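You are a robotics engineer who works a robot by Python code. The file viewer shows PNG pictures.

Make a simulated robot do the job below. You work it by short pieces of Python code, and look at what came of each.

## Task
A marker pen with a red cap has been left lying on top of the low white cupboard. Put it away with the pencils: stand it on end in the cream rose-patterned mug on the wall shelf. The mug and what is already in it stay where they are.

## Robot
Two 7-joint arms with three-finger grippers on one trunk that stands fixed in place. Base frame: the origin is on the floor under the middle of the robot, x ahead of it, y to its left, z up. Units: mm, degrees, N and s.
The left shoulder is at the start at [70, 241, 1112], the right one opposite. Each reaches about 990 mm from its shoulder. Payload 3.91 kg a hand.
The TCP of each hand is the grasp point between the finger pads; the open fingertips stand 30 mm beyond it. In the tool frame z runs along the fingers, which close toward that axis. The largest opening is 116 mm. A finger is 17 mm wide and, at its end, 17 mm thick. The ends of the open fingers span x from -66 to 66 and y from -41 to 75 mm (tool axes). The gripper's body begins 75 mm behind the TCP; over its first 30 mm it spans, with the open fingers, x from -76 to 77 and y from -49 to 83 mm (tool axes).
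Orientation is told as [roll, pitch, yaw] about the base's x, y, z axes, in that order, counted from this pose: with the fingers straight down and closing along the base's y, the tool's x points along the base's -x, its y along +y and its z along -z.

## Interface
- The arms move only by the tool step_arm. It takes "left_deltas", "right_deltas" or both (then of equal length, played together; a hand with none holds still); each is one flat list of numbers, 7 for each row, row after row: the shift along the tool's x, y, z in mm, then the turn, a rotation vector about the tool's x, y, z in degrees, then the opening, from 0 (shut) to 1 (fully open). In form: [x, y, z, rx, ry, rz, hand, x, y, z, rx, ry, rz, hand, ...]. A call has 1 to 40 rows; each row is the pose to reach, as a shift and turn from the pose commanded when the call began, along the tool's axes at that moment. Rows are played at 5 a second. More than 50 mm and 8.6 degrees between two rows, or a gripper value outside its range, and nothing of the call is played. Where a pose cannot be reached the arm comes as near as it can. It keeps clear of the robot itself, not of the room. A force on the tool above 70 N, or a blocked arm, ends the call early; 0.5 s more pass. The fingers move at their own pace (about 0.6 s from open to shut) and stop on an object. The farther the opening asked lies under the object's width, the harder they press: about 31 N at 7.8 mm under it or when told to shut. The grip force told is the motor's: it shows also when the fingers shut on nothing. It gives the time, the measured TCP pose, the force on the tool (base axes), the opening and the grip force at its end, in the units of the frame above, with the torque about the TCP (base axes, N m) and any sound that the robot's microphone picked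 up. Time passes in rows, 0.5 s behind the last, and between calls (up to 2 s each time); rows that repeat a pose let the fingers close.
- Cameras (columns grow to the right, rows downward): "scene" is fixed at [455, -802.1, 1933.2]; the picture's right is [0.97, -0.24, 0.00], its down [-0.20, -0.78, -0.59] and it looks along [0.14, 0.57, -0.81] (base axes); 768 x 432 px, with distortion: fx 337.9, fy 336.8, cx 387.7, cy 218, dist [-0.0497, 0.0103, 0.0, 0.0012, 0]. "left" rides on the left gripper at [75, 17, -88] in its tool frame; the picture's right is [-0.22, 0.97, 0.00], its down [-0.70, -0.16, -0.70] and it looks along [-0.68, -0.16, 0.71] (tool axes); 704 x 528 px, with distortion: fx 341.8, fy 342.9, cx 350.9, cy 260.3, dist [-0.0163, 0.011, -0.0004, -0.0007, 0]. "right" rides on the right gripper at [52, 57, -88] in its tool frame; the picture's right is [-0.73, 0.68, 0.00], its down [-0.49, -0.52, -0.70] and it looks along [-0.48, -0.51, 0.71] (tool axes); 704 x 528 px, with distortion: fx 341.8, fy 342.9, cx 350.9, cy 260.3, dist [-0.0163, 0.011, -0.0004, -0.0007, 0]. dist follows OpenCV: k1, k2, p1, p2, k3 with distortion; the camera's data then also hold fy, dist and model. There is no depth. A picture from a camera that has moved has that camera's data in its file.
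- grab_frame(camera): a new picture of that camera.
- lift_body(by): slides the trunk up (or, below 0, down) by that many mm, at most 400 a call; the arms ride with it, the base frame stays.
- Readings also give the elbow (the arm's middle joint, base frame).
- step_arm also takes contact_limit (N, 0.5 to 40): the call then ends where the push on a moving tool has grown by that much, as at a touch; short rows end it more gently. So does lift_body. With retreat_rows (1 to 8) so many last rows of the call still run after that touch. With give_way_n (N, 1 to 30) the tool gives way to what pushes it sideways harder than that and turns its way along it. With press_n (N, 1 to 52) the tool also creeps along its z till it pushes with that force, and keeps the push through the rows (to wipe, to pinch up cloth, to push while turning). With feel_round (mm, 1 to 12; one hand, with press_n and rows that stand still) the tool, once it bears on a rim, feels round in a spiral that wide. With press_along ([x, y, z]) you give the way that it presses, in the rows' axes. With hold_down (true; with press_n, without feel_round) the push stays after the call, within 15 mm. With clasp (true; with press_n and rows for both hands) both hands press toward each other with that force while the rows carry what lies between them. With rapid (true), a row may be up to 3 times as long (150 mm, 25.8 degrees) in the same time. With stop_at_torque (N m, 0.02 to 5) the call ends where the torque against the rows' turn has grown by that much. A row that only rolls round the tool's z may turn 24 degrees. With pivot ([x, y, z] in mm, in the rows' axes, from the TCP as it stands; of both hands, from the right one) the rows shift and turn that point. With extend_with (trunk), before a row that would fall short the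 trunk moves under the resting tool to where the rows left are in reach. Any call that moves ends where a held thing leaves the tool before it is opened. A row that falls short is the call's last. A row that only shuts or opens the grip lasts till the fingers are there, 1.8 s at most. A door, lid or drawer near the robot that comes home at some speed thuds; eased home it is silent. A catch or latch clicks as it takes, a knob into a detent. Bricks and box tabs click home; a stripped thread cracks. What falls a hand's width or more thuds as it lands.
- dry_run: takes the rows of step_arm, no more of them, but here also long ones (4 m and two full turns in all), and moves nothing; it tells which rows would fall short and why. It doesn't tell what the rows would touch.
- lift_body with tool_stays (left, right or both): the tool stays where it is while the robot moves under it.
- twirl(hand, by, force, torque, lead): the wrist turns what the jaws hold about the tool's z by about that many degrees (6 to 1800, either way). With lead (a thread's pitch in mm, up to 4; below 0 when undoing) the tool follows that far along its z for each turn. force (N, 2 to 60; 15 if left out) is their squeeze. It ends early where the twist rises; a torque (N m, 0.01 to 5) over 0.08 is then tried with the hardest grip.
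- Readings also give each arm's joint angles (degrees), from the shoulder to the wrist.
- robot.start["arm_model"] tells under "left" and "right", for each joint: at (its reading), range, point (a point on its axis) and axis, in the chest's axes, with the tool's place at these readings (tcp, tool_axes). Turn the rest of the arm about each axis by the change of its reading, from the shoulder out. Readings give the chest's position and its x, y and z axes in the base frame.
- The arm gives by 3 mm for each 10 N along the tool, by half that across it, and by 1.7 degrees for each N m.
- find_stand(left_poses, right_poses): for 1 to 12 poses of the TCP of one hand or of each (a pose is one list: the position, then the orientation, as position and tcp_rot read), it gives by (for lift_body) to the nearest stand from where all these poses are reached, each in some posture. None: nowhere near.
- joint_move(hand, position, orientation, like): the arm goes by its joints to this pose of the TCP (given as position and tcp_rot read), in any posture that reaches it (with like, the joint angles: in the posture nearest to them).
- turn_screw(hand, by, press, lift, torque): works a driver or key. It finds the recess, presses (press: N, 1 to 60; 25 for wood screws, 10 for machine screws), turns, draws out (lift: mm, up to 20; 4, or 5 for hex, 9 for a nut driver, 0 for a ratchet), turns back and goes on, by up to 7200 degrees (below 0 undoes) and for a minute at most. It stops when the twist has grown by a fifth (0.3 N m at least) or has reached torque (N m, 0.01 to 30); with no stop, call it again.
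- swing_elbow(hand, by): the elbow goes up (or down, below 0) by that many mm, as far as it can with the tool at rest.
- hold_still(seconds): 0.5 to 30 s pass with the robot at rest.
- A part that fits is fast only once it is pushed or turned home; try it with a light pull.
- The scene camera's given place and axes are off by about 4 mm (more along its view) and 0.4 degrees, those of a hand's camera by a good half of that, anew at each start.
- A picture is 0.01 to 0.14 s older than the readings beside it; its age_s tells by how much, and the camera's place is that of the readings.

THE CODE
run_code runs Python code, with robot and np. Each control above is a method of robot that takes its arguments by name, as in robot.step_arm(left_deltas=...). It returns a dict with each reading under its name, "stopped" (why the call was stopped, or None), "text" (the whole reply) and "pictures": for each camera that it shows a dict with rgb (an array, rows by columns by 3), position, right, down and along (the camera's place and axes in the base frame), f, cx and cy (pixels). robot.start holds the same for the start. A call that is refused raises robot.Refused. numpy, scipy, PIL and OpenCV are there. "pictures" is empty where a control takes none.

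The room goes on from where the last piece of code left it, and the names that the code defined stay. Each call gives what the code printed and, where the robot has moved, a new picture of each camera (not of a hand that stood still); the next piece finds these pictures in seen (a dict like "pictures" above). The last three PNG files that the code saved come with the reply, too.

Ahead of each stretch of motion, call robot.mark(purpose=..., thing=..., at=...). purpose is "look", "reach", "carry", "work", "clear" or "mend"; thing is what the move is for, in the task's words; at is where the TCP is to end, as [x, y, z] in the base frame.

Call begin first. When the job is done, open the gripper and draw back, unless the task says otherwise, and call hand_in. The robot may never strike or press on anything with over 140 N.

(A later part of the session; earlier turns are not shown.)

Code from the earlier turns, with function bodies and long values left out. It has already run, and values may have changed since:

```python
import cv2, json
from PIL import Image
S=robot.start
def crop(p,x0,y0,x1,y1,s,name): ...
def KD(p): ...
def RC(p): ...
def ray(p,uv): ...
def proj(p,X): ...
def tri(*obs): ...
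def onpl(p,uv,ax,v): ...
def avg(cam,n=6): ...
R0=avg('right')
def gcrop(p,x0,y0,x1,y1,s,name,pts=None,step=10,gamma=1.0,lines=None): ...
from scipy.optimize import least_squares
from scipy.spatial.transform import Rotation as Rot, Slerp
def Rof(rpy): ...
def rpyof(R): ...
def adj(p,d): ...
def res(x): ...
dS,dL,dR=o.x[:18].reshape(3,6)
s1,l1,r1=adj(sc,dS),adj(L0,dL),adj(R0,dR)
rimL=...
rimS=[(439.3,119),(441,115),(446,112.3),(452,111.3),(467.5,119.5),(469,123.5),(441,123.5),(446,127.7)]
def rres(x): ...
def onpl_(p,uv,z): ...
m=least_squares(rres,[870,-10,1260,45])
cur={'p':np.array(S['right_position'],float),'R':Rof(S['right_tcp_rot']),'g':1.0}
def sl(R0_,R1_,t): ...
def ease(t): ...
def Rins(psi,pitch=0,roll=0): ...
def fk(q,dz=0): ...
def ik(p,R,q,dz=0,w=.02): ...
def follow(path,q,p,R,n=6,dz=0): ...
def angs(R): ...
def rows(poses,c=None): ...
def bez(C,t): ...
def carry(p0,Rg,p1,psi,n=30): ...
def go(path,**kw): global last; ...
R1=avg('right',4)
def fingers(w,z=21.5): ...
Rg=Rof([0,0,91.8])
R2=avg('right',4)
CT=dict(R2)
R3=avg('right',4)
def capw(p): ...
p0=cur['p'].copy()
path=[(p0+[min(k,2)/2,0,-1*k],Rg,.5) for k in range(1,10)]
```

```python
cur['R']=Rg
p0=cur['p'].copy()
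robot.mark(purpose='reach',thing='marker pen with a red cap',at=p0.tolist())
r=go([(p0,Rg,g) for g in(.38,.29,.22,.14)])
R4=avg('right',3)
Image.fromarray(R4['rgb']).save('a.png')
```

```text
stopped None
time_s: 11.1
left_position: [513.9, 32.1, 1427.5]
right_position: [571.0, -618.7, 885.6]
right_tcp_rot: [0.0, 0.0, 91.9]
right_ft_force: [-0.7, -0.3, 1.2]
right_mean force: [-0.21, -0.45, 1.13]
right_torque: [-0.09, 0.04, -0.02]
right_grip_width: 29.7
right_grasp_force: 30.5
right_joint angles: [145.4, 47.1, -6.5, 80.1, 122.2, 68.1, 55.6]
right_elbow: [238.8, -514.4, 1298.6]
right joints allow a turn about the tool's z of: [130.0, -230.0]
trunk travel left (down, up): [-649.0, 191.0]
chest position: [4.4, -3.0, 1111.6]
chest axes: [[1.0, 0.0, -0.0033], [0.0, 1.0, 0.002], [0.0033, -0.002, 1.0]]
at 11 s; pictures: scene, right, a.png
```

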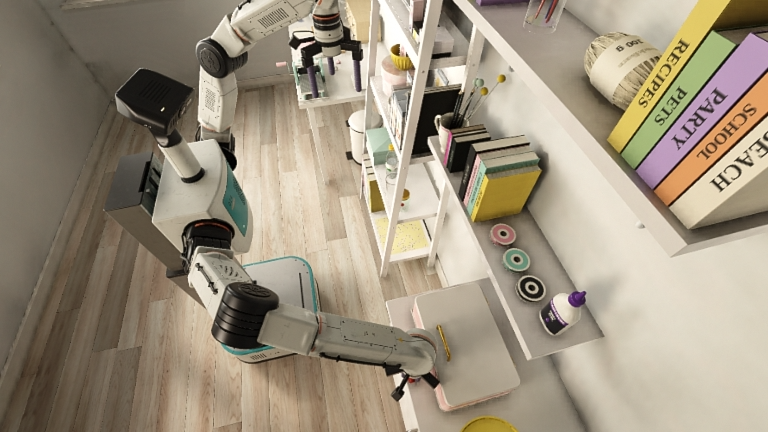

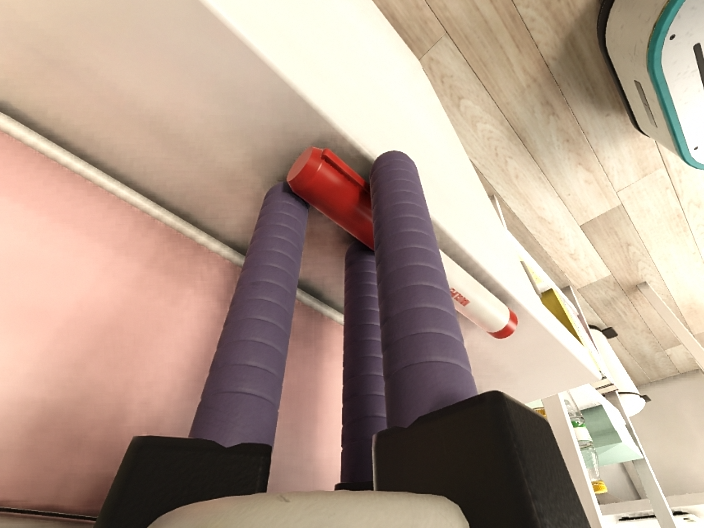

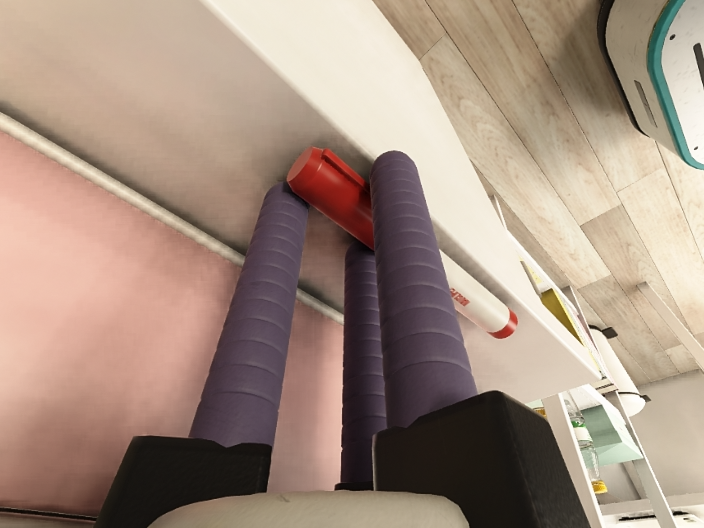

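```python
p0=cur['p'].copy();G=.14
robot.mark(purpose='carry',thing='marker pen with a red cap',at=(p0+[0,0,35]).tolist())
r=go([(p0+[0,0,z],Rg,G) for z in(4,14,27,35)])
R5=avg('right',3)
gcrop(np.array(0) if False else R5,260,120,540,360,4,'a.png',step=20)
gcrop(R4,260,120,540,360,4,'b.png',step=20)
```

```text
stopped None
time_s: 12.3
left_position: [514.1, 32.2, 1427.5]
right_position: [571.0, -617.3, 920.3]
right_tcp_rot: [0.1, 0.0, 92.0]
right_ft_force: [0.3, 0.8, -0.3]
right_torque: [-0.01, 0.01, 0.0]
right_grip_width: 29.7
right_grasp_force: 29.7
right_joint angles: [149.1, 46.0, -7.5, 80.0, 121.6, 72.2, 54.0]
right_elbow: [227.3, -510.8, 1311.3]
right joints allow a turn about the tool's z of: [140.0, -230.0]
trunk travel left (down, up): [-649.0, 191.0]
chest position: [4.6, -3.0, 1111.6]
chest axes: [[1.0, 0.0, -0.0034], [0.0, 1.0, 0.002], [0.0034, -0.002, 1.0]]
at 12 s; pictures: scene, right, a.png, b.png
```

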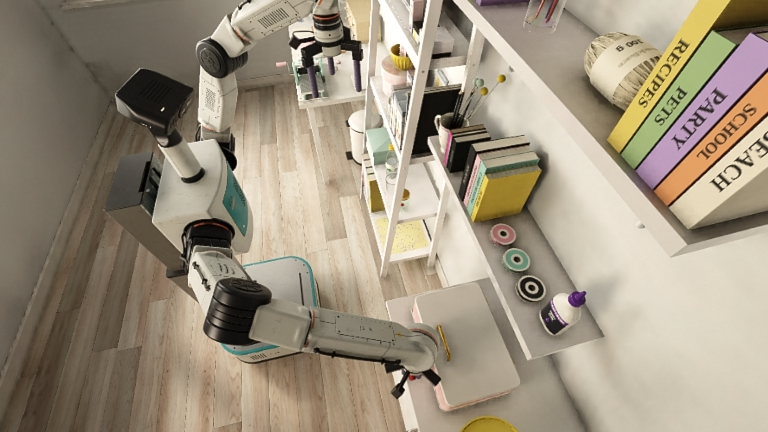

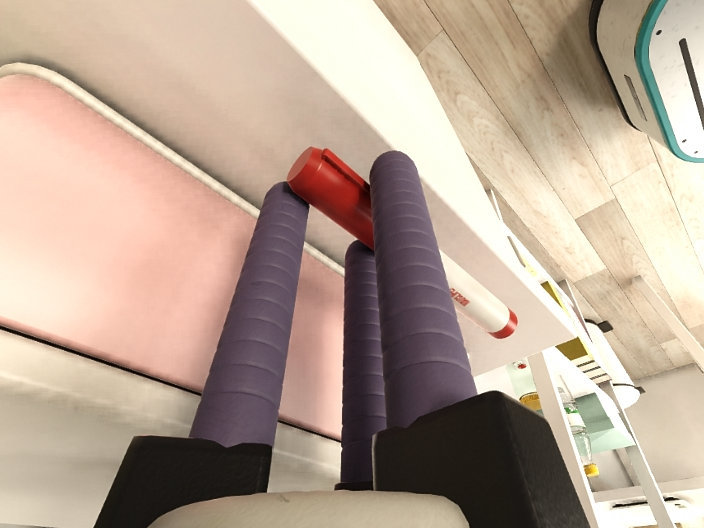

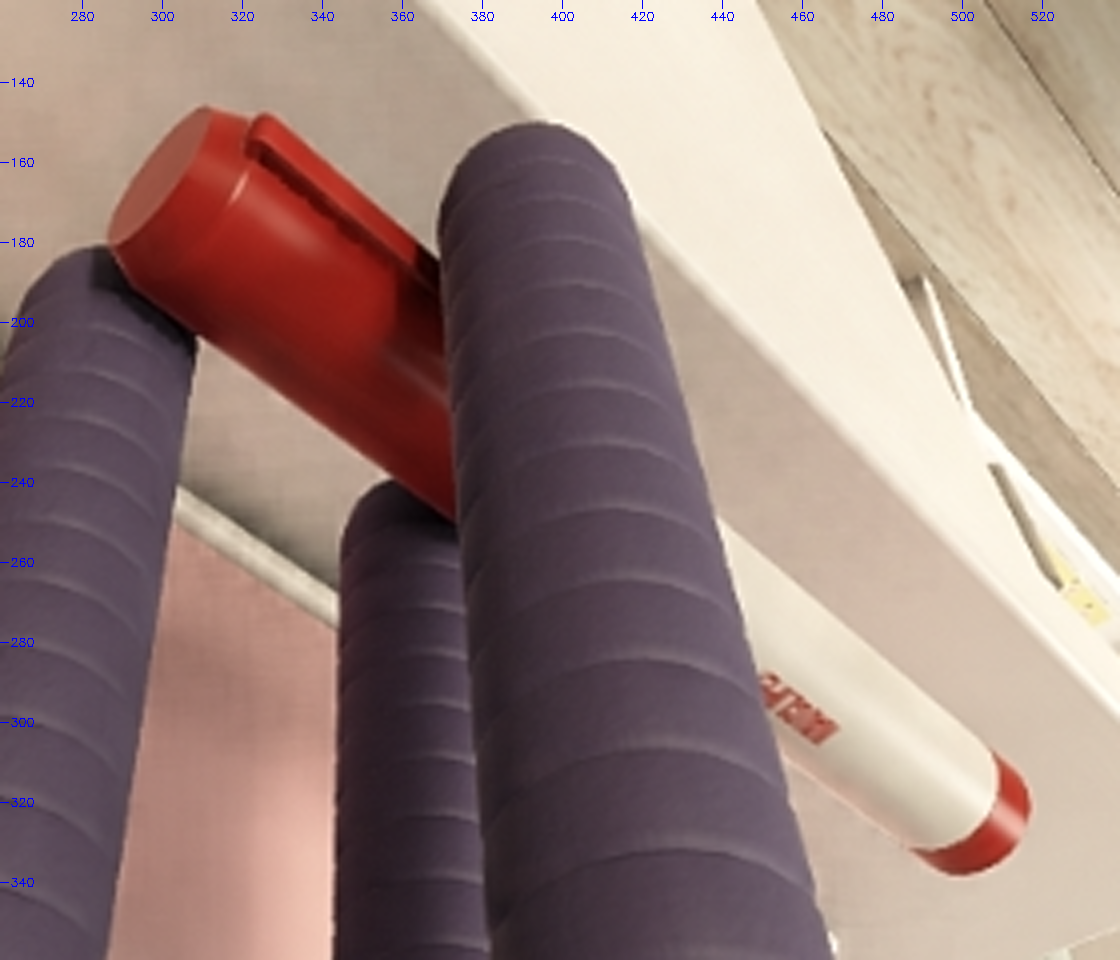

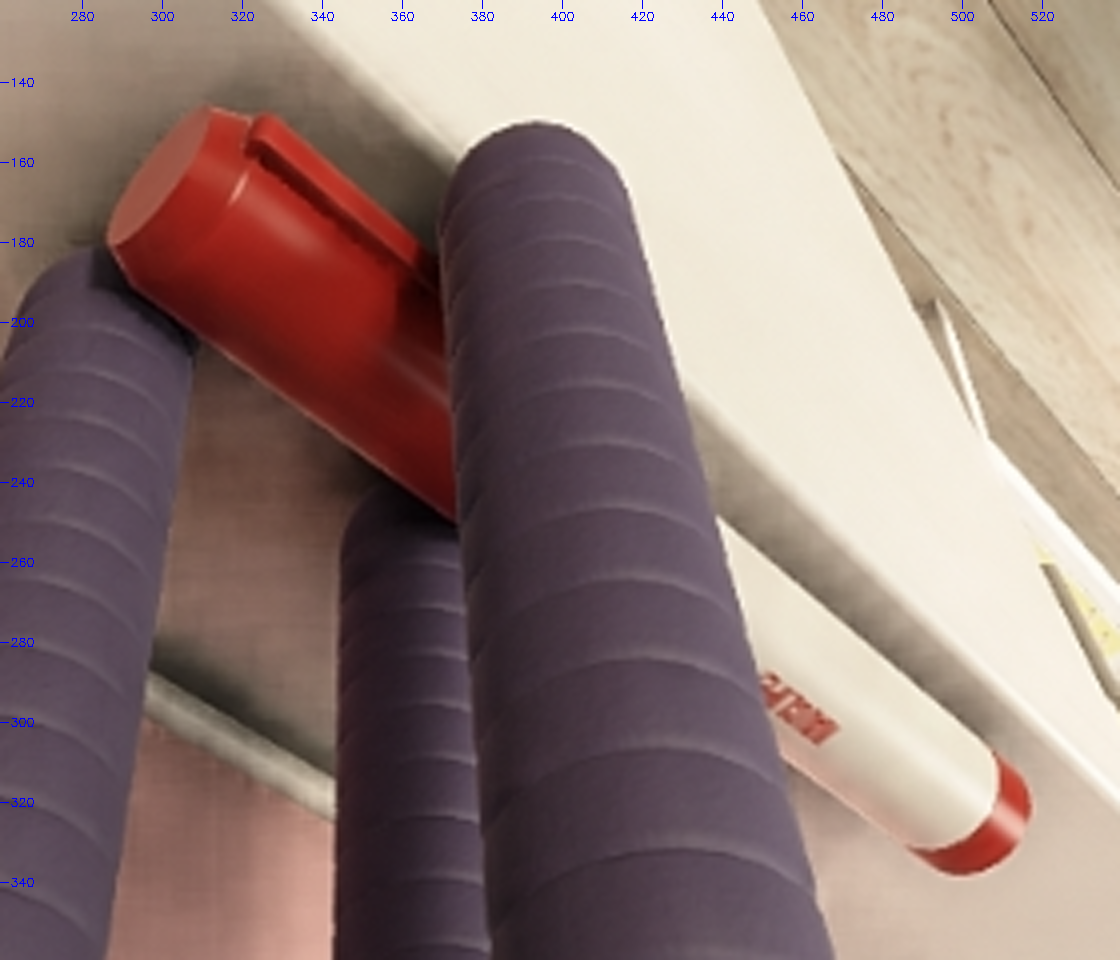

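```python
for z in(12,15,18,21):print(z,onpl(CT,(299.5,163.5),2,z),onpl(CT,(502,322.5),2,z))
MT=np.array([-108,6,15.]);MC=np.array([27,6,15.])
def carry(p0,Rg,p1,psi,n=30):
    out=[]
    C=[p0,np.array(p0)+[-5,0,170],(660,-560,1160),(720,-400,1300),(700,-170,p1[2]+5),p1]
    Rb=Rins(-50,90,0);M=Rb.T@Rg;r0=np.degrees(np.arctan2(M[1,0],M[0,0]))
    for k in range(1,n+1):
        u=k/n;t=.2*u+.8*ease(u);s=np.clip((t-.04)/.96,0,1);s=.5*s+.5*ease(s)
        out.append((bez(C,t),Rins(-50+(psi+50)*s,90*(1-s),r0*(1-s)),G))
    return out
PSI=22
path=carry(cur['p'],Rg,(810,-50,1404),PSI,28)
boxes={'box':([624,-742,850],[860,-425,975]),'shelf':([810,-705,1115],[1000,57,1146]),'big':([815,-320,1146],[1000,-212,1350]),'small':([820,-137,1146],[935,-72,1285]),'mug':([808,-72,1146],[905,25,1265]),'upper':([810,-705,1598],[1000,57,1632])}
def bd(X,b): return np.linalg.norm(np.maximum(0,np.maximum(np.array(b[0])-X,X-np.array(b[1]))),axis=1).min()
TP=np.r_[[MT,MC,(MT+MC)/2],fingers(30),[[0,83,-75],[76,-49,-75],[-76,-49,-75],[65,70,-88]]]
Xs=np.concatenate([p+TP@R.T for p,R,g in path])
print({k:round(bd(Xs,b)) for k,b in boxes.items()})
LF=np.concatenate([np.array(S['left_position'])+fingers(116,z)@Rof([0,0,0]).T for z in(25,0,-40,-80)])
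ax=np.concatenate([p+np.array([[0,0,-z] for z in(80,130,180,225,260)])@R.T for p,R,g in path])
print('axis to left fingers',np.linalg.norm(ax[:,None]-LF[None],axis=2).min())
P=np.array([p for p,_,_ in path]);print(np.linalg.norm(np.diff(P,axis=0),axis=1).max(),max(np.degrees(Rot.from_matrix(a[1].T@b[1]).magnitude()) for a,b in zip(path,path[1:])))
Ri=Rins(PSI)
print(robot.dry_run(right_deltas=rows(path+[((829,-36,1385),Ri,G),((829,-36,1295),Ri,G),((740,-75,1310),Ri,.4)]))['text'])
```

```text
12 [26.8  5.5 12. ] [-100.2    4.6   12. ]
15 [26.   3.9 15. ] [-104.7    3.    15. ]
18 [25.3  2.4 18. ] [-109.3    1.5   18. ]
21 [24.5  0.9 21. ] [-1.139e+02 -1.000e-01  2.100e+01]
{'box': 29, 'shelf': 132, 'big': 53, 'small': 16, 'mug': 31, 'upper': 140}
axis to left fingers 136.51161764816737
47.240268687765514 8.90145955436138
every row is in reach
at 12 s; pictures: scene
```

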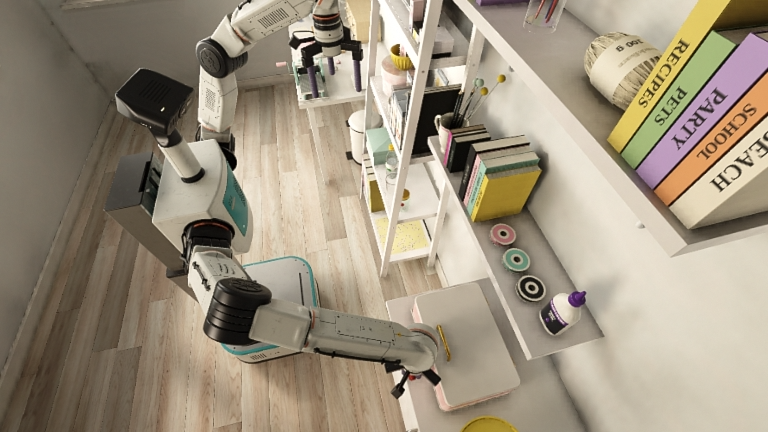

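```python
MT=np.array([-105,4,15.]);MC=np.array([26,5,15.])
path=carry(cur['p'],Rg,(810,-44,1404),PSI,32)
robot.mark(purpose='carry',thing='marker pen with a red cap',at=[810,-44,1404])
r=go(path)
R6=avg('right',4);L6=avg('left',4);S6=avg('scene',4)
Image.fromarray(L6['rgb']).save('a.png')
```

```text
stopped None
time_s: 19.3
left_position: [514.3, 32.7, 1427.2]
right_position: [811.4, -44.6, 1404.0]
right_tcp_rot: [-94.0, 89.8, 108.0]
right_ft_force: [0.7, -0.4, -0.3]
right_torque: [0.02, 0.02, -0.02]
right_grip_width: 29.7
right_grasp_force: 29.7
right_joint angles: [135.2, 28.9, 66.4, 82.5, 42.9, 30.4, 68.1]
right_elbow: [320.2, -396.5, 1342.1]
right joints allow a turn about the tool's z of: [170.0, -310.0]
trunk travel left (down, up): [-649.0, 191.0]
chest position: [5.3, -1.2, 1112.1]
chest axes: [[1.0, 0.0, -0.0041], [0.0, 1.0, 0.0006], [0.0041, -0.0006, 1.0]]
at 19 s; pictures: scene, right, a.png
```

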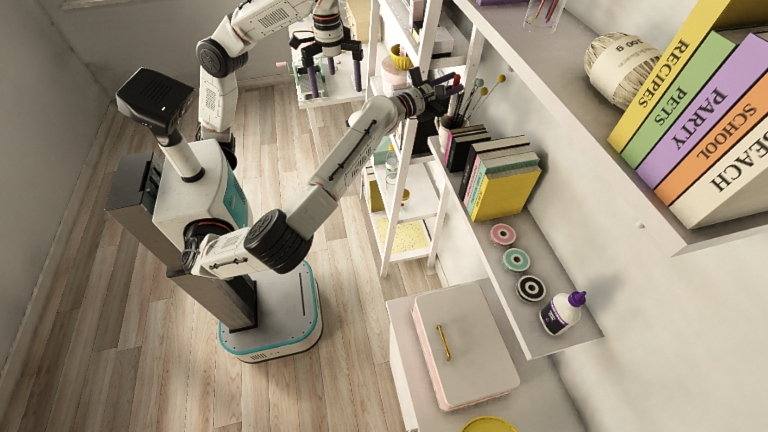

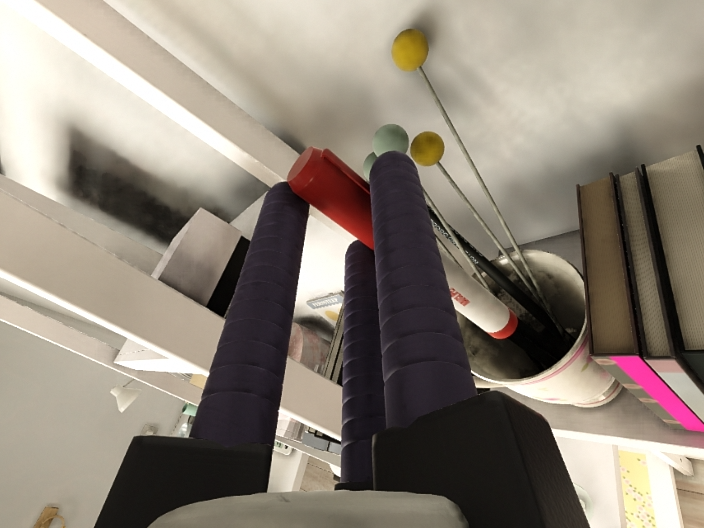

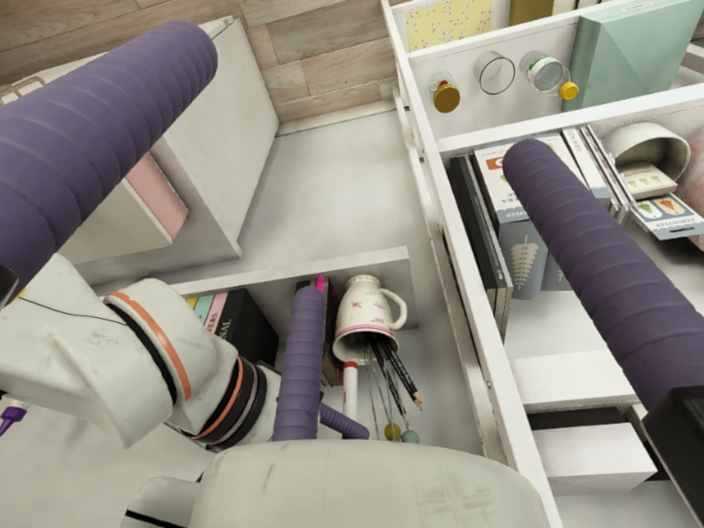

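```python
R6=avg('right',10);L6=avg('left',8)
th=np.linspace(0,2*np.pi,40)
circ=lambda c,r:np.c_[c[0]+r*np.cos(th),c[1]+r*np.sin(th),np.full(len(th),c[2])]
tail=np.array(last['right_position'])+Rof(last['right_tcp_rot'])@MT;print(tail,R6['position'],L6['position'])
gcrop(R6,420,190,640,420,5,'a.png',gamma=.5,pts=proj(R6,np.r_[circ(m.x[:3],m.x[3]),[tail]]))
gcrop(L6,320,310,440,445,8,'b.png',gamma=.55,pts=proj(adj(L6,dL),np.r_[circ(m.x[:3],m.x[3]),[tail]]))
gcrop(S6,420,60,520,170,10,'c.png',gamma=.7,pts=proj(s1,[tail]))
```

```text
[ 826.69291824  -42.34103975 1298.99036354] [ 750.7 -129.6 1456.6] [ 438.6   49.3 1513.2]
at 19 s; pictures: a.png, b.png, c.png
```

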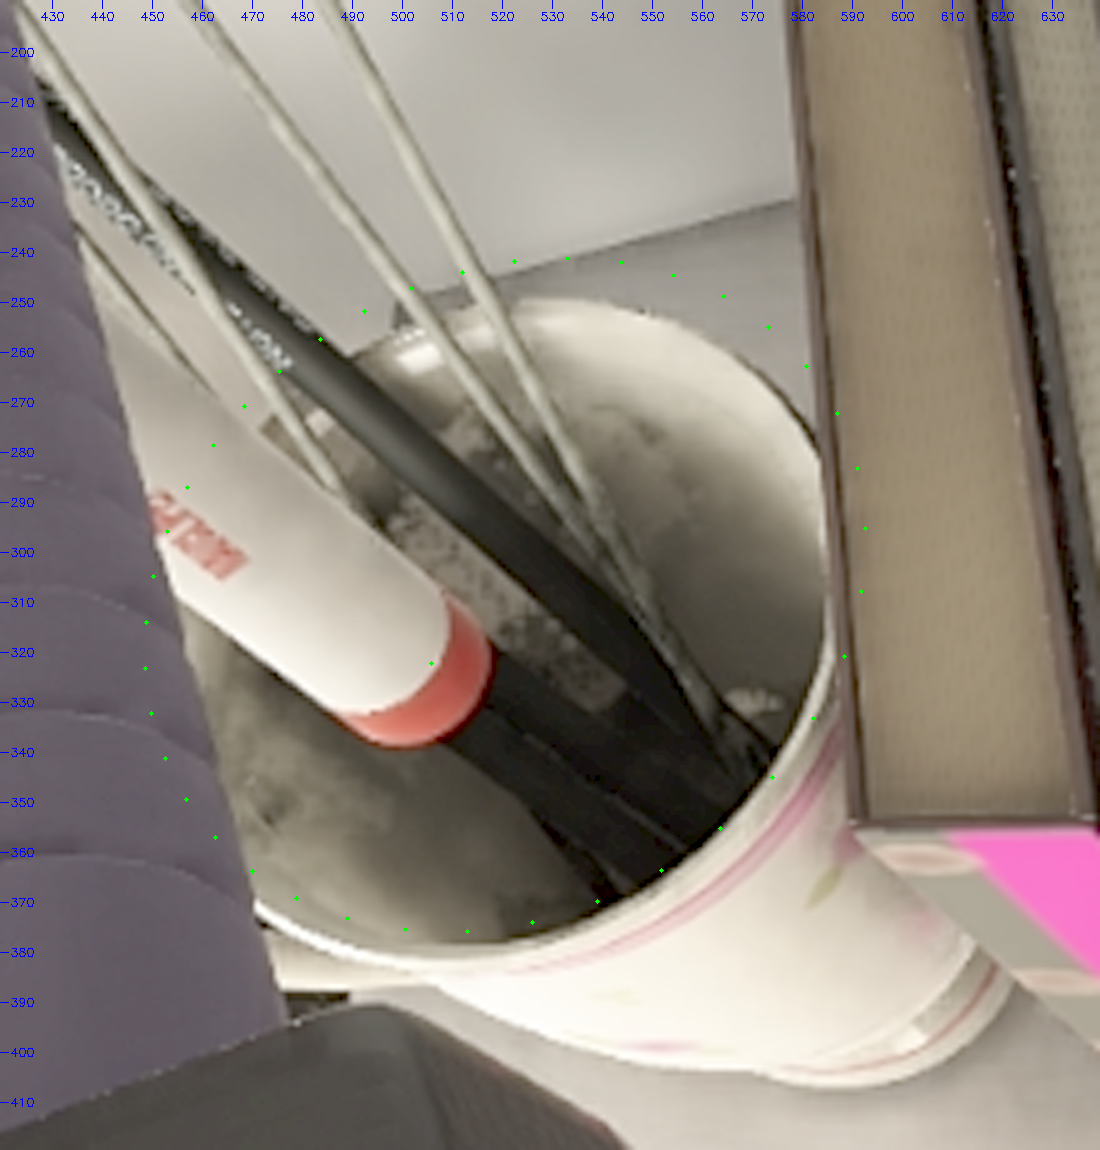

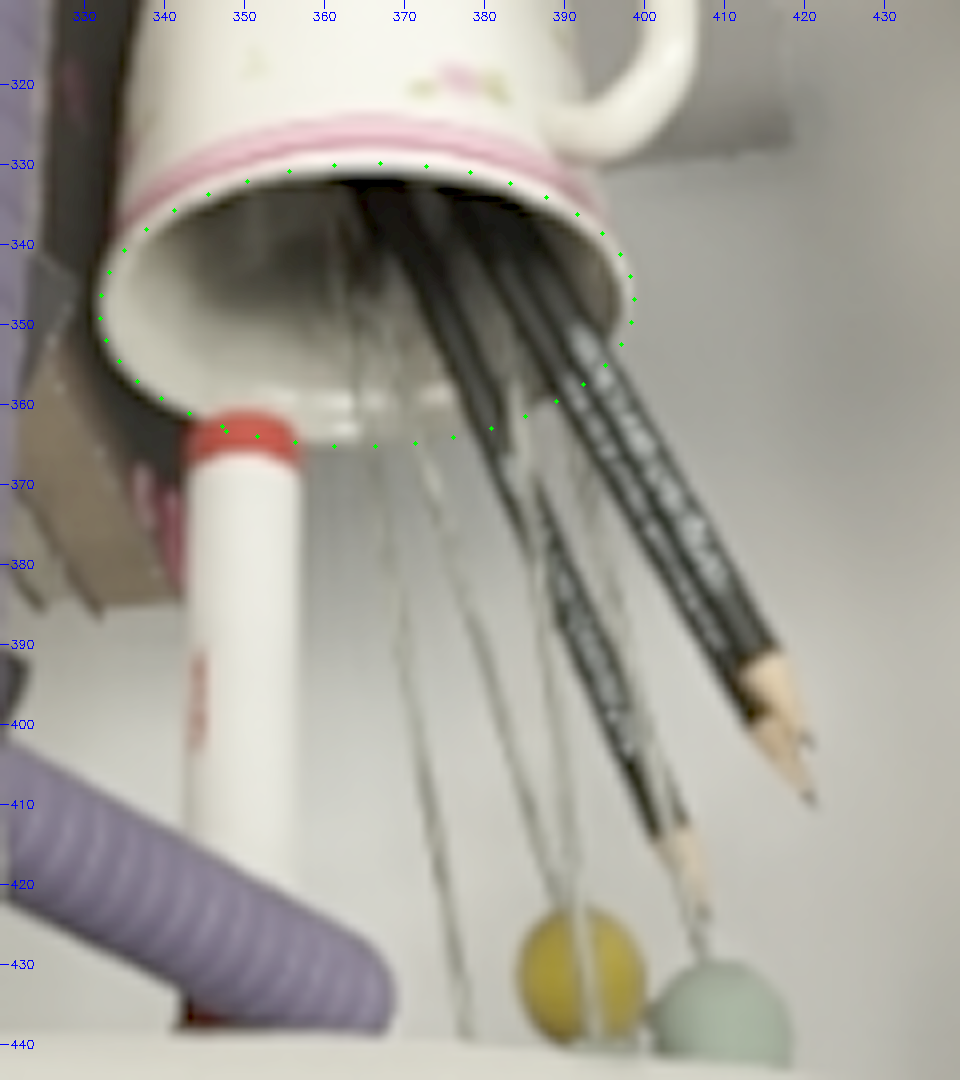

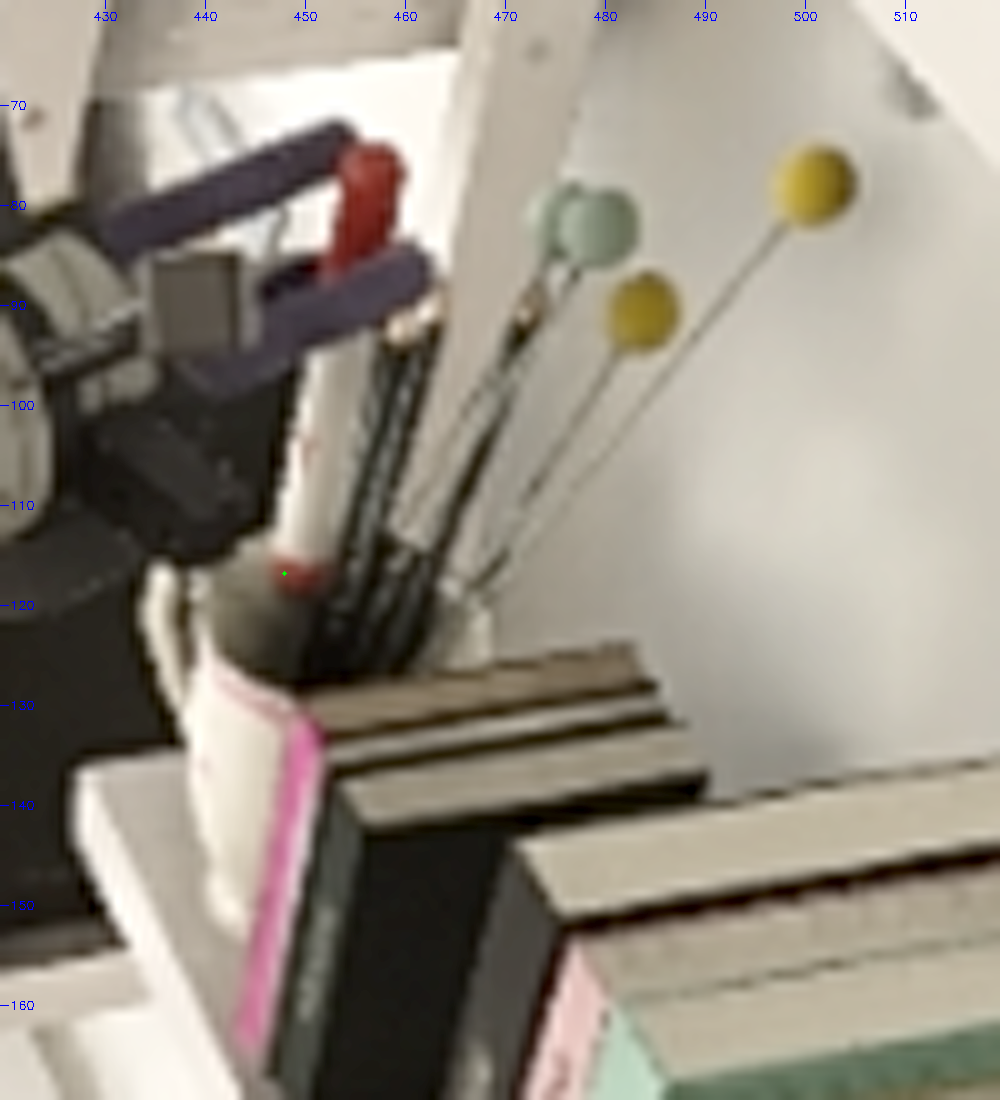

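```python
rimR=[(472,275),(490,260),(523,249.5),(540,250),(558,255),(573,265),(583,279),(586.5,318),(582,334),(575,346),(565,358),(550,370),(535,378),(520,381.5),(505,383),(490,381),(472,373)]
rimL6=[(u-.1,v+.4) for u,v in rimL]
base={'s':S6,'l':L6,'r':R6}
Rt=Rof(last['right_tcp_rot']);Pt=np.array(last['right_position'])
shared={'tail':{'s':(449.3,117.3),'l':(349.8,363.5),'r':(502,322.5)},
'yball':{'s':(483.7,90.7),'l':(392.2,431.2),'r':(427.5,148)},
'yball2':{'s':(500.8,78),'r':(410,50)},
'gball':{'s':(479.3,82.2),'r':(391,141.5)},
'capend':{'s':(456.8,76.3),'r':(299.5,163.5)},
'bookback':{'s':(483,123.7),'l':(343.5,385),'r':(576,184.5)},
'bookfront':{'s':(449.5,128.5),'r':(590,355.5)}}
X0=np.array([tri(*[(base[c],uv) for c,uv in o.items()])[0] for o in shared.values()])
def res(x):
    cs={c:adj(base[c],x[6*i:6*i+6]) for i,c in enumerate('slr')}
    r=list(x[:6]/[4,4,6,.4,.4,.4])+list(x[6:12]/[2,2,3,.3,.3,.3])+list(x[12:18]/[2,2,3,.25,.25,.25])
    XX=x[22:].reshape(-1,3)
    for X,o in zip(XX,shared.values()):
        for c,uv in o.items(): r+=list((proj(cs[c],X)[0]-uv)/.7)
    r+=list((XX[0]-(Pt+Rt@MT))/3)+list((XX[4]-(Pt+Rt@MC))/2)
    for c,L,s in(('l',rimL6,2),('s',rimS,4),('r',rimR,.8)):
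        r+=[(np.linalg.norm(onpl_(cs[c],uv,x[20])[:2]-x[18:20])-x[21])/s for uv in L]
    return np.array(r)
o=least_squares(res,np.r_[np.zeros(18),m.x,X0.ravel()],loss='soft_l1')
print(o.x[:18].reshape(3,6).round(2),np.abs(o.fun).max());RIM=o.x[18:22];print('rim',RIM.round(1))
for k,X in zip(shared,o.x[22:].reshape(-1,3)): print(k,X.round(1),(Rt.T@(X-Pt)).round(1) if k in('tail','capend') else '')
dS,dL,dR=o.x[:18].reshape(3,6);s6,l6,r6=adj(S6,dS),adj(L6,dL),adj(R6,dR)
def plane(p,a,b):
    o,d1=ray(p,a);o,d2=ray(p,b);n=np.cross(d1,d2);n/=np.linalg.norm(n);return n,n@o
def line(pls,zs=(1330,1260,1220,1190,1160)):
    A=np.array([n for n,_ in pls]);b=np.array([c for _,c in pls])
    return [(np.linalg.lstsq(A[:,:2],b-A[:,2]*z,rcond=None)[0]-RIM[:2]).round().tolist() for z in zs]
print('pencil1',line([plane(l6,(403,413),(368,336)),plane(r6,(435,219),(545,317)),plane(s6,(471.5,93),(459.5,124))]))
print('pencil2',line([plane(l6,(415,392),(384,337)),plane(r6,(512,337),(545,364)),plane(s6,(458.8,94),(451,125))]))
print('pencil3',line([plane(l6,(415,399),(379,337)),plane(r6,(519,325),(556,358)),plane(s6,(461.5,93),(455,125))]))
print('needle y1',line([plane(l6,(392.2,431.2),(371.5,363)),plane(r6,(427.5,148),(538,298)),plane(s6,(483.7,90.7),(467,118))]))
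print('needle y2',line([plane(l6,(378,438),(366,364)),plane(r6,(410,50),(539,291)),plane(s6,(500.8,78),(468,118))]))
# outer profile from the left camera's silhouette
for uv in[(334.5,335),(335,322),(337,311),(340,301),(344,293),(349,287),(392.5,320),(390,307),(385,296),(379,288)]:
    o_,d=ray(l6,uv);t=((RIM[:2]-o_[:2])@d[:2])/(d[:2]@d[:2]);X=o_+t*d;print(uv,round(X[2]),round(np.linalg.norm(X[:2]-RIM[:2]),1))
print('shelf',onpl(l6,(409,258.4),0,811))
```

```text
[[-1.62  0.98 -0.24  0.53  0.34 -0.05]
 [ 0.33  2.51  0.51  0.09 -0.04  0.03]
 [ 1.13  0.29 -1.57 -0.04  0.09  0.02]] 1.9092747119548914
rim [ 851.6  -24.5 1262.3   45.7]
tail [ 827.3  -40.4 1296.5] [-107.5    2.4   16.3]
yball [ 940.7   -6.  1342.7] 
yball2 [ 974.1  -23.9 1390.8] 
gball [ 920.8   -3.9 1372.1] 
capend [ 826.2  -43.3 1430.6] [26.6  4.3 14.2]
bookback [ 925.2  -72.7 1275.7] 
bookfront [ 815.   -74.3 1279.4] 
pencil1 [[62.0, 38.0], [33.0, 13.0], [16.0, -2.0], [4.0, -13.0], [-9.0, -24.0]]
pencil2 [[38.0, 64.0], [14.0, 34.0], [-0.0, 17.0], [-11.0, 4.0], [-21.0, -8.0]]
pencil3 [[46.0, 57.0], [24.0, 29.0], [11.0, 12.0], [1.0, -0.0], [-8.0, -13.0]]
needle y1 [[82.0, 16.0], [42.0, 1.0], [19.0, -7.0], [2.0, -13.0], [-15.0, -19.0]]
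needle y2 [[82.0, -4.0], [37.0, -7.0], [12.0, -9.0], [-7.0, -10.0], [-26.0, -12.0]]
(334.5, 335) 1242 42.5
(335, 322) 1220 42.5
(337, 311) 1200 40.1
(340, 301) 1180 36.0
(344, 293) 1164 29.9
(349, 287) 1151 22.0
(392.5, 320) 1220 42.0
(390, 307) 1196 40.4
(385, 296) 1173 34.4
(379, 288) 1155 26.1
shelf [ 811.    55.5 1143.8]
at 19 s; pictures: none, as the robot has not moved
```

```python
MTc=cur['R'].T@(o.x[22:25]-cur['p']);print(MTc)
Ri=Rins(PSI,-3.5,0)
t0=cur['p']+cur['R']@MTc;Rs=cur['R'].copy()
tEnd=np.array([RIM[0]-17,RIM[1]-17,1192.])
axis=Ri@(np.array([26.6,4.3,14.2])-[-107.5,2.4,16.3]);axis/=np.linalg.norm(axis);print(axis)
t1=tEnd+axis*42
path=[]
for k in range(1,9):
    u=k/8;t=.3*u+.7*ease(u);R=sl(Rs,Ri,min(1,t*1.5))
    T=bez([t0,[t1[0],t1[1],t0[2]-10],t1+axis*30,t1],t);path.append((T-R@MTc,R,G))
pEnd=tEnd-Ri@MTc;print(path[-1][0],pEnd,'at rim',tEnd+axis*70-RIM[:3])
robot.mark(purpose='carry',thing='marker pen with a red cap',at=pEnd.round(1).tolist())
r=go(path)
L7=avg('left',4);R7=avg('right',4)
gcrop(L7,300,260,440,445,6,'a.png',gamma=.7)
gcrop(R7,420,130,704,420,4,'b.png',gamma=.5,step=20)
```

```text
[-107.53875875    3.13585551   17.37423254]
[-0.06577351 -0.04185207  0.99695649]
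[ 808.45474442  -49.27025041 1340.14967851] [ 811.21723165  -47.51246357 1298.27750577] at rim [-21.60414538 -19.92964473  -0.53937692]
stopped None
time_s: 21.2
left_position: [514.2, 32.3, 1427.3]
right_position: [810.0, -49.6, 1338.2]
right_tcp_rot: [-177.6, 86.4, 24.5]
right_ft_force: [-0.1, 0.0, -0.5]
right_torque: [-0.01, 0.02, 0.0]
right_grip_width: 29.7
right_grasp_force: 30.0
right_joint angles: [125.2, 34.6, 72.5, 91.2, 17.2, 35.8, 80.9]
right_elbow: [338.7, -427.0, 1286.9]
right joints allow a turn about the tool's z of: [160.0, -230.0]
trunk travel left (down, up): [-649.0, 191.0]
chest position: [5.3, -1.4, 1112.2]
chest axes: [[1.0, 0.0, -0.0041], [0.0, 1.0, 0.0008], [0.0041, -0.0008, 1.0]]
at 21 s; pictures: scene, right, a.png, b.png
```

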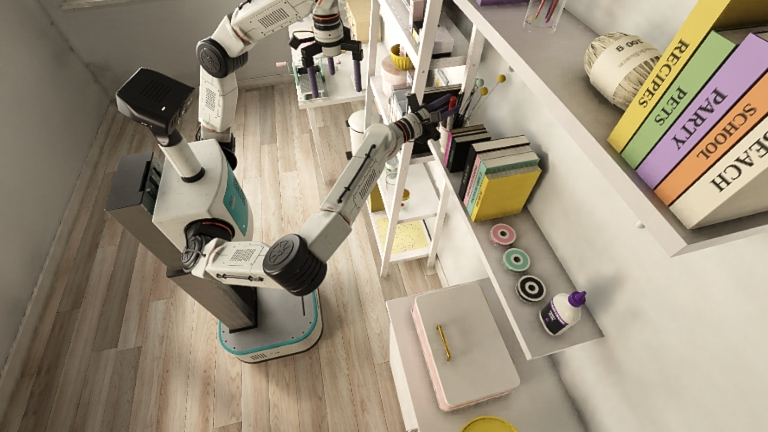

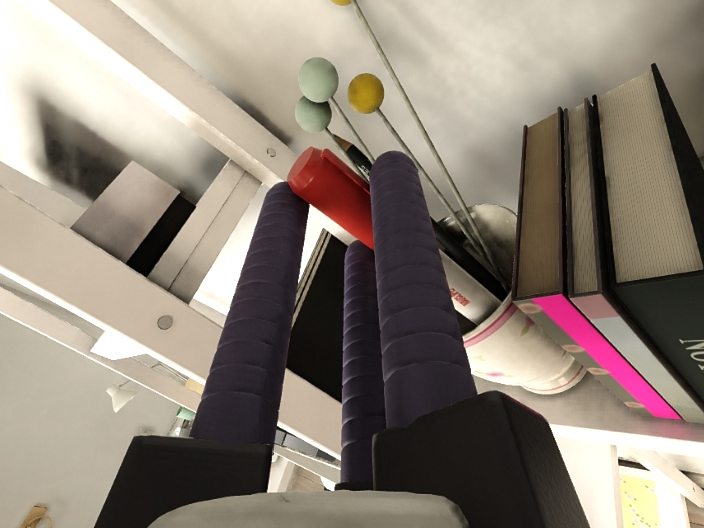

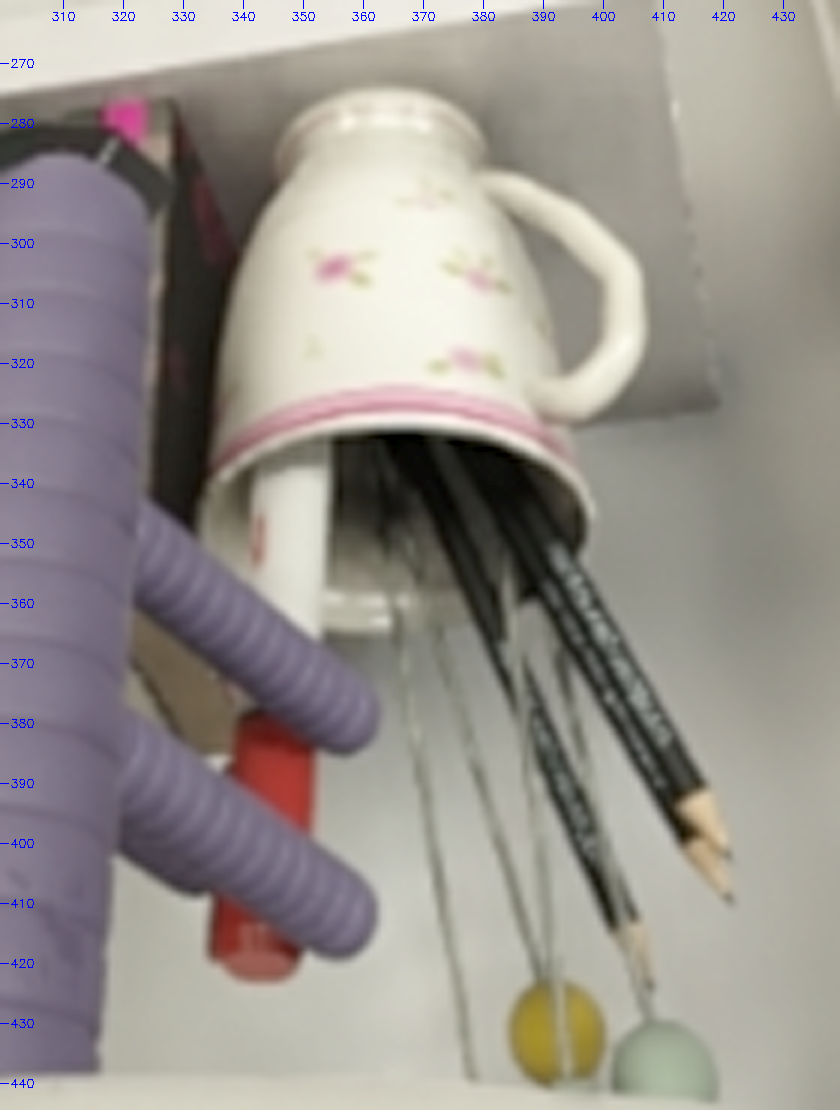

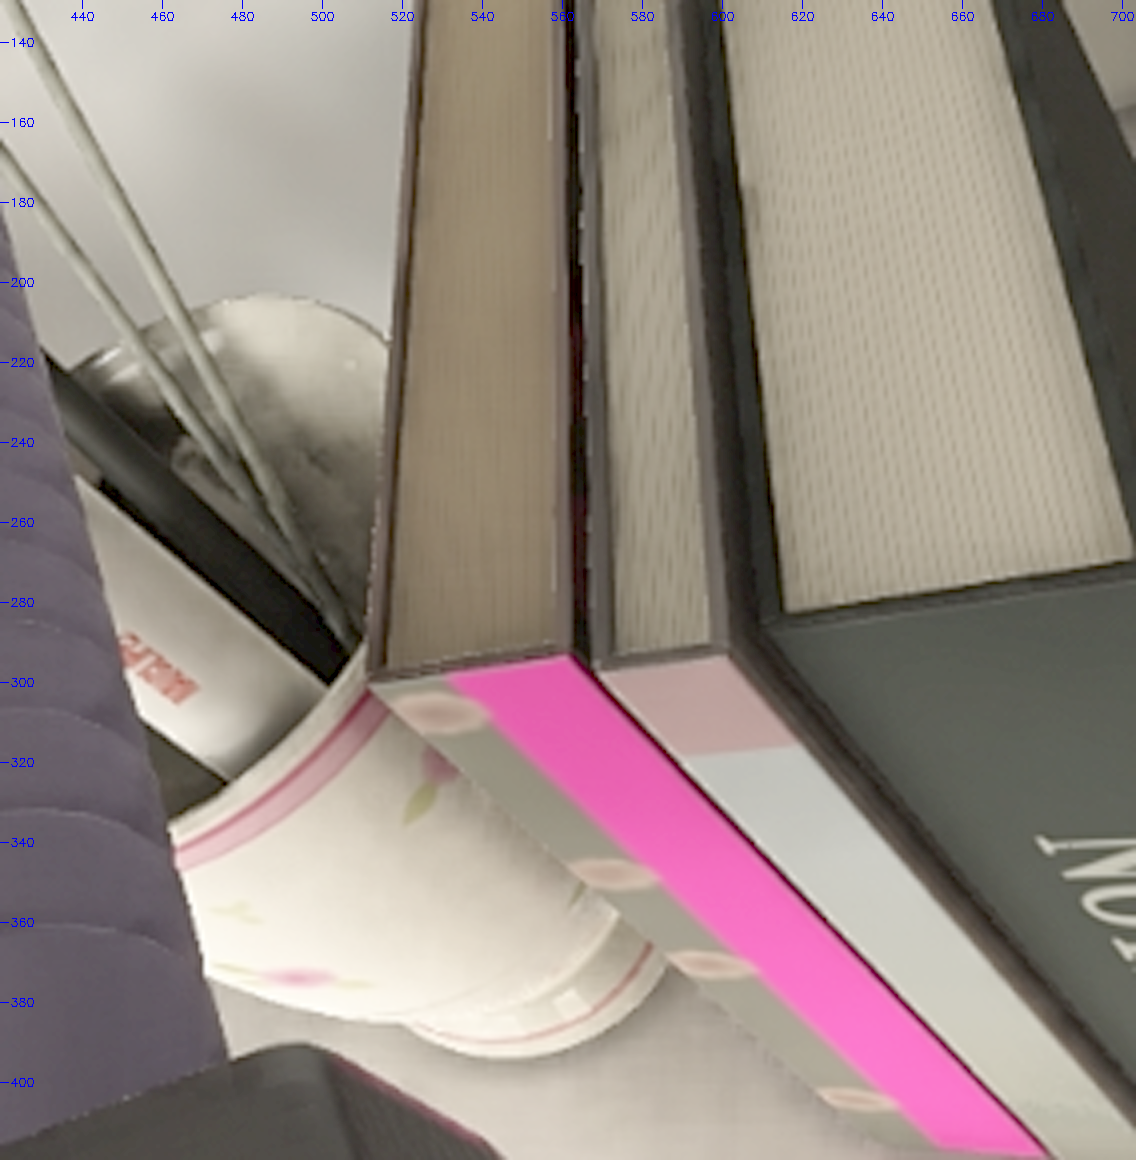

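```python
p0=cur['p'].copy()
ds=[3,7,11,15,19,22,25,28,30,32,34,36,38,39.5]
path=[(p0-axis*d,Ri,G) for d in ds]
r=go(path,contact_limit=2.5)
L8=avg('left',4);R8=avg('right',4)
gcrop(L8,300,260,440,445,6,'a.png',gamma=.7)
```

```text
stopped None
time_s: 24.3
left_position: [514.1, 32.4, 1427.3]
right_position: [811.4, -48.9, 1301.5]
right_tcp_rot: [-177.9, 86.4, 24.0]
right_ft_force: [0.4, 0.1, -0.3]
right_torque: [0.02, 0.01, -0.02]
right_grip_width: 29.7
right_grasp_force: 29.9
right_joint angles: [120.8, 35.8, 73.9, 93.7, 9.8, 37.9, 83.9]
right_elbow: [350.2, -429.5, 1268.8]
right joints allow a turn about the tool's z of: [160.0, -220.0]
trunk travel left (down, up): [-649.0, 191.0]
chest position: [5.2, -1.4, 1112.1]
chest axes: [[1.0, 0.0, -0.004], [0.0, 1.0, 0.0008], [0.004, -0.0008, 1.0]]
at 24 s; pictures: scene, right, a.png
```

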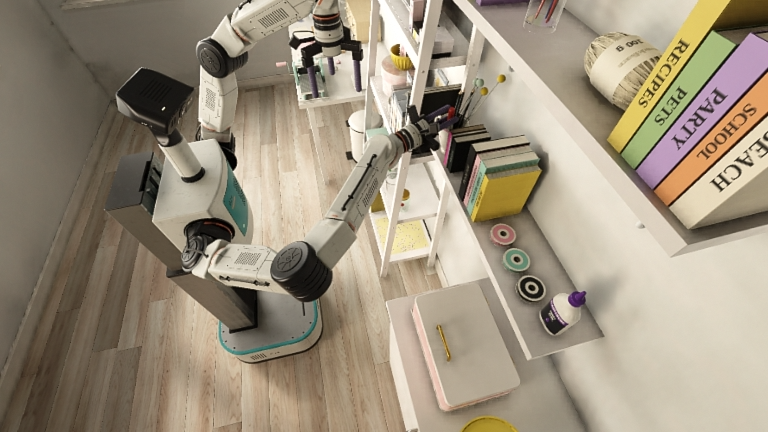

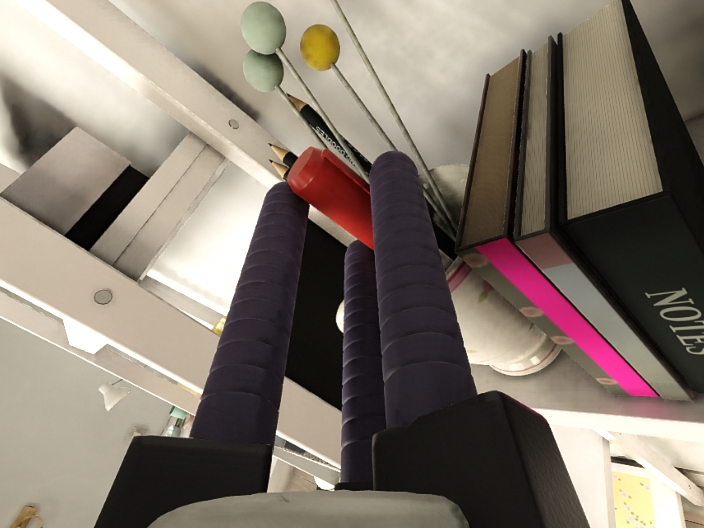

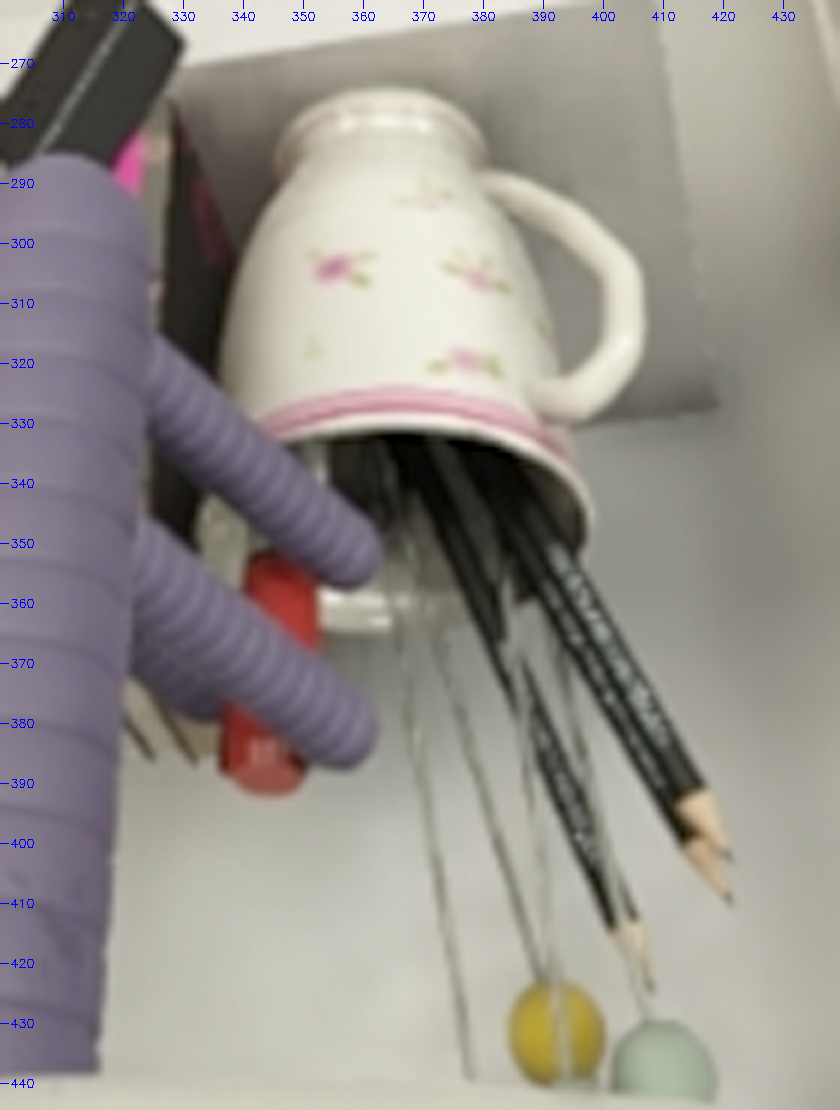

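```python
p0=cur['p'].copy()
robot.mark(purpose='clear',thing='marker pen with a red cap',at=p0.round(1).tolist())
r=go([(p0,Ri,g) for g in(.23,.28,.33)])
L9=avg('left',4);R9=avg('right',4)
gcrop(L9,300,260,440,445,6,'a.png',gamma=.7)
gcrop(R9,240,110,520,340,4,'b.png',gamma=.6,step=20)
```

```text
stopped None
time_s: 25.3
left_position: [514.2, 32.5, 1427.3]
right_position: [811.2, -47.7, 1300.6]
right_tcp_rot: [180.0, 86.5, 22.0]
right_ft_force: [-0.7, 0.5, 0.2]
right_mean force: [-0.11, 0.28, -0.33]
right_torque: [0.01, -0.04, 0.0]
right_grip_width: 37.8
right_grasp_force: 1.1
right_joint angles: [121.1, 35.7, 73.6, 93.6, 10.5, 37.7, 83.5]
right_elbow: [351.8, -431.4, 1268.6]
right joints allow a turn about the tool's z of: [160.0, -220.0]
trunk travel left (down, up): [-649.0, 191.0]
chest position: [5.2, -1.3, 1112.1]
chest axes: [[1.0, 0.0, -0.004], [0.0, 1.0, 0.0007], [0.004, -0.0007, 1.0]]
at 25 s; pictures: scene, right, a.png, b.png
```

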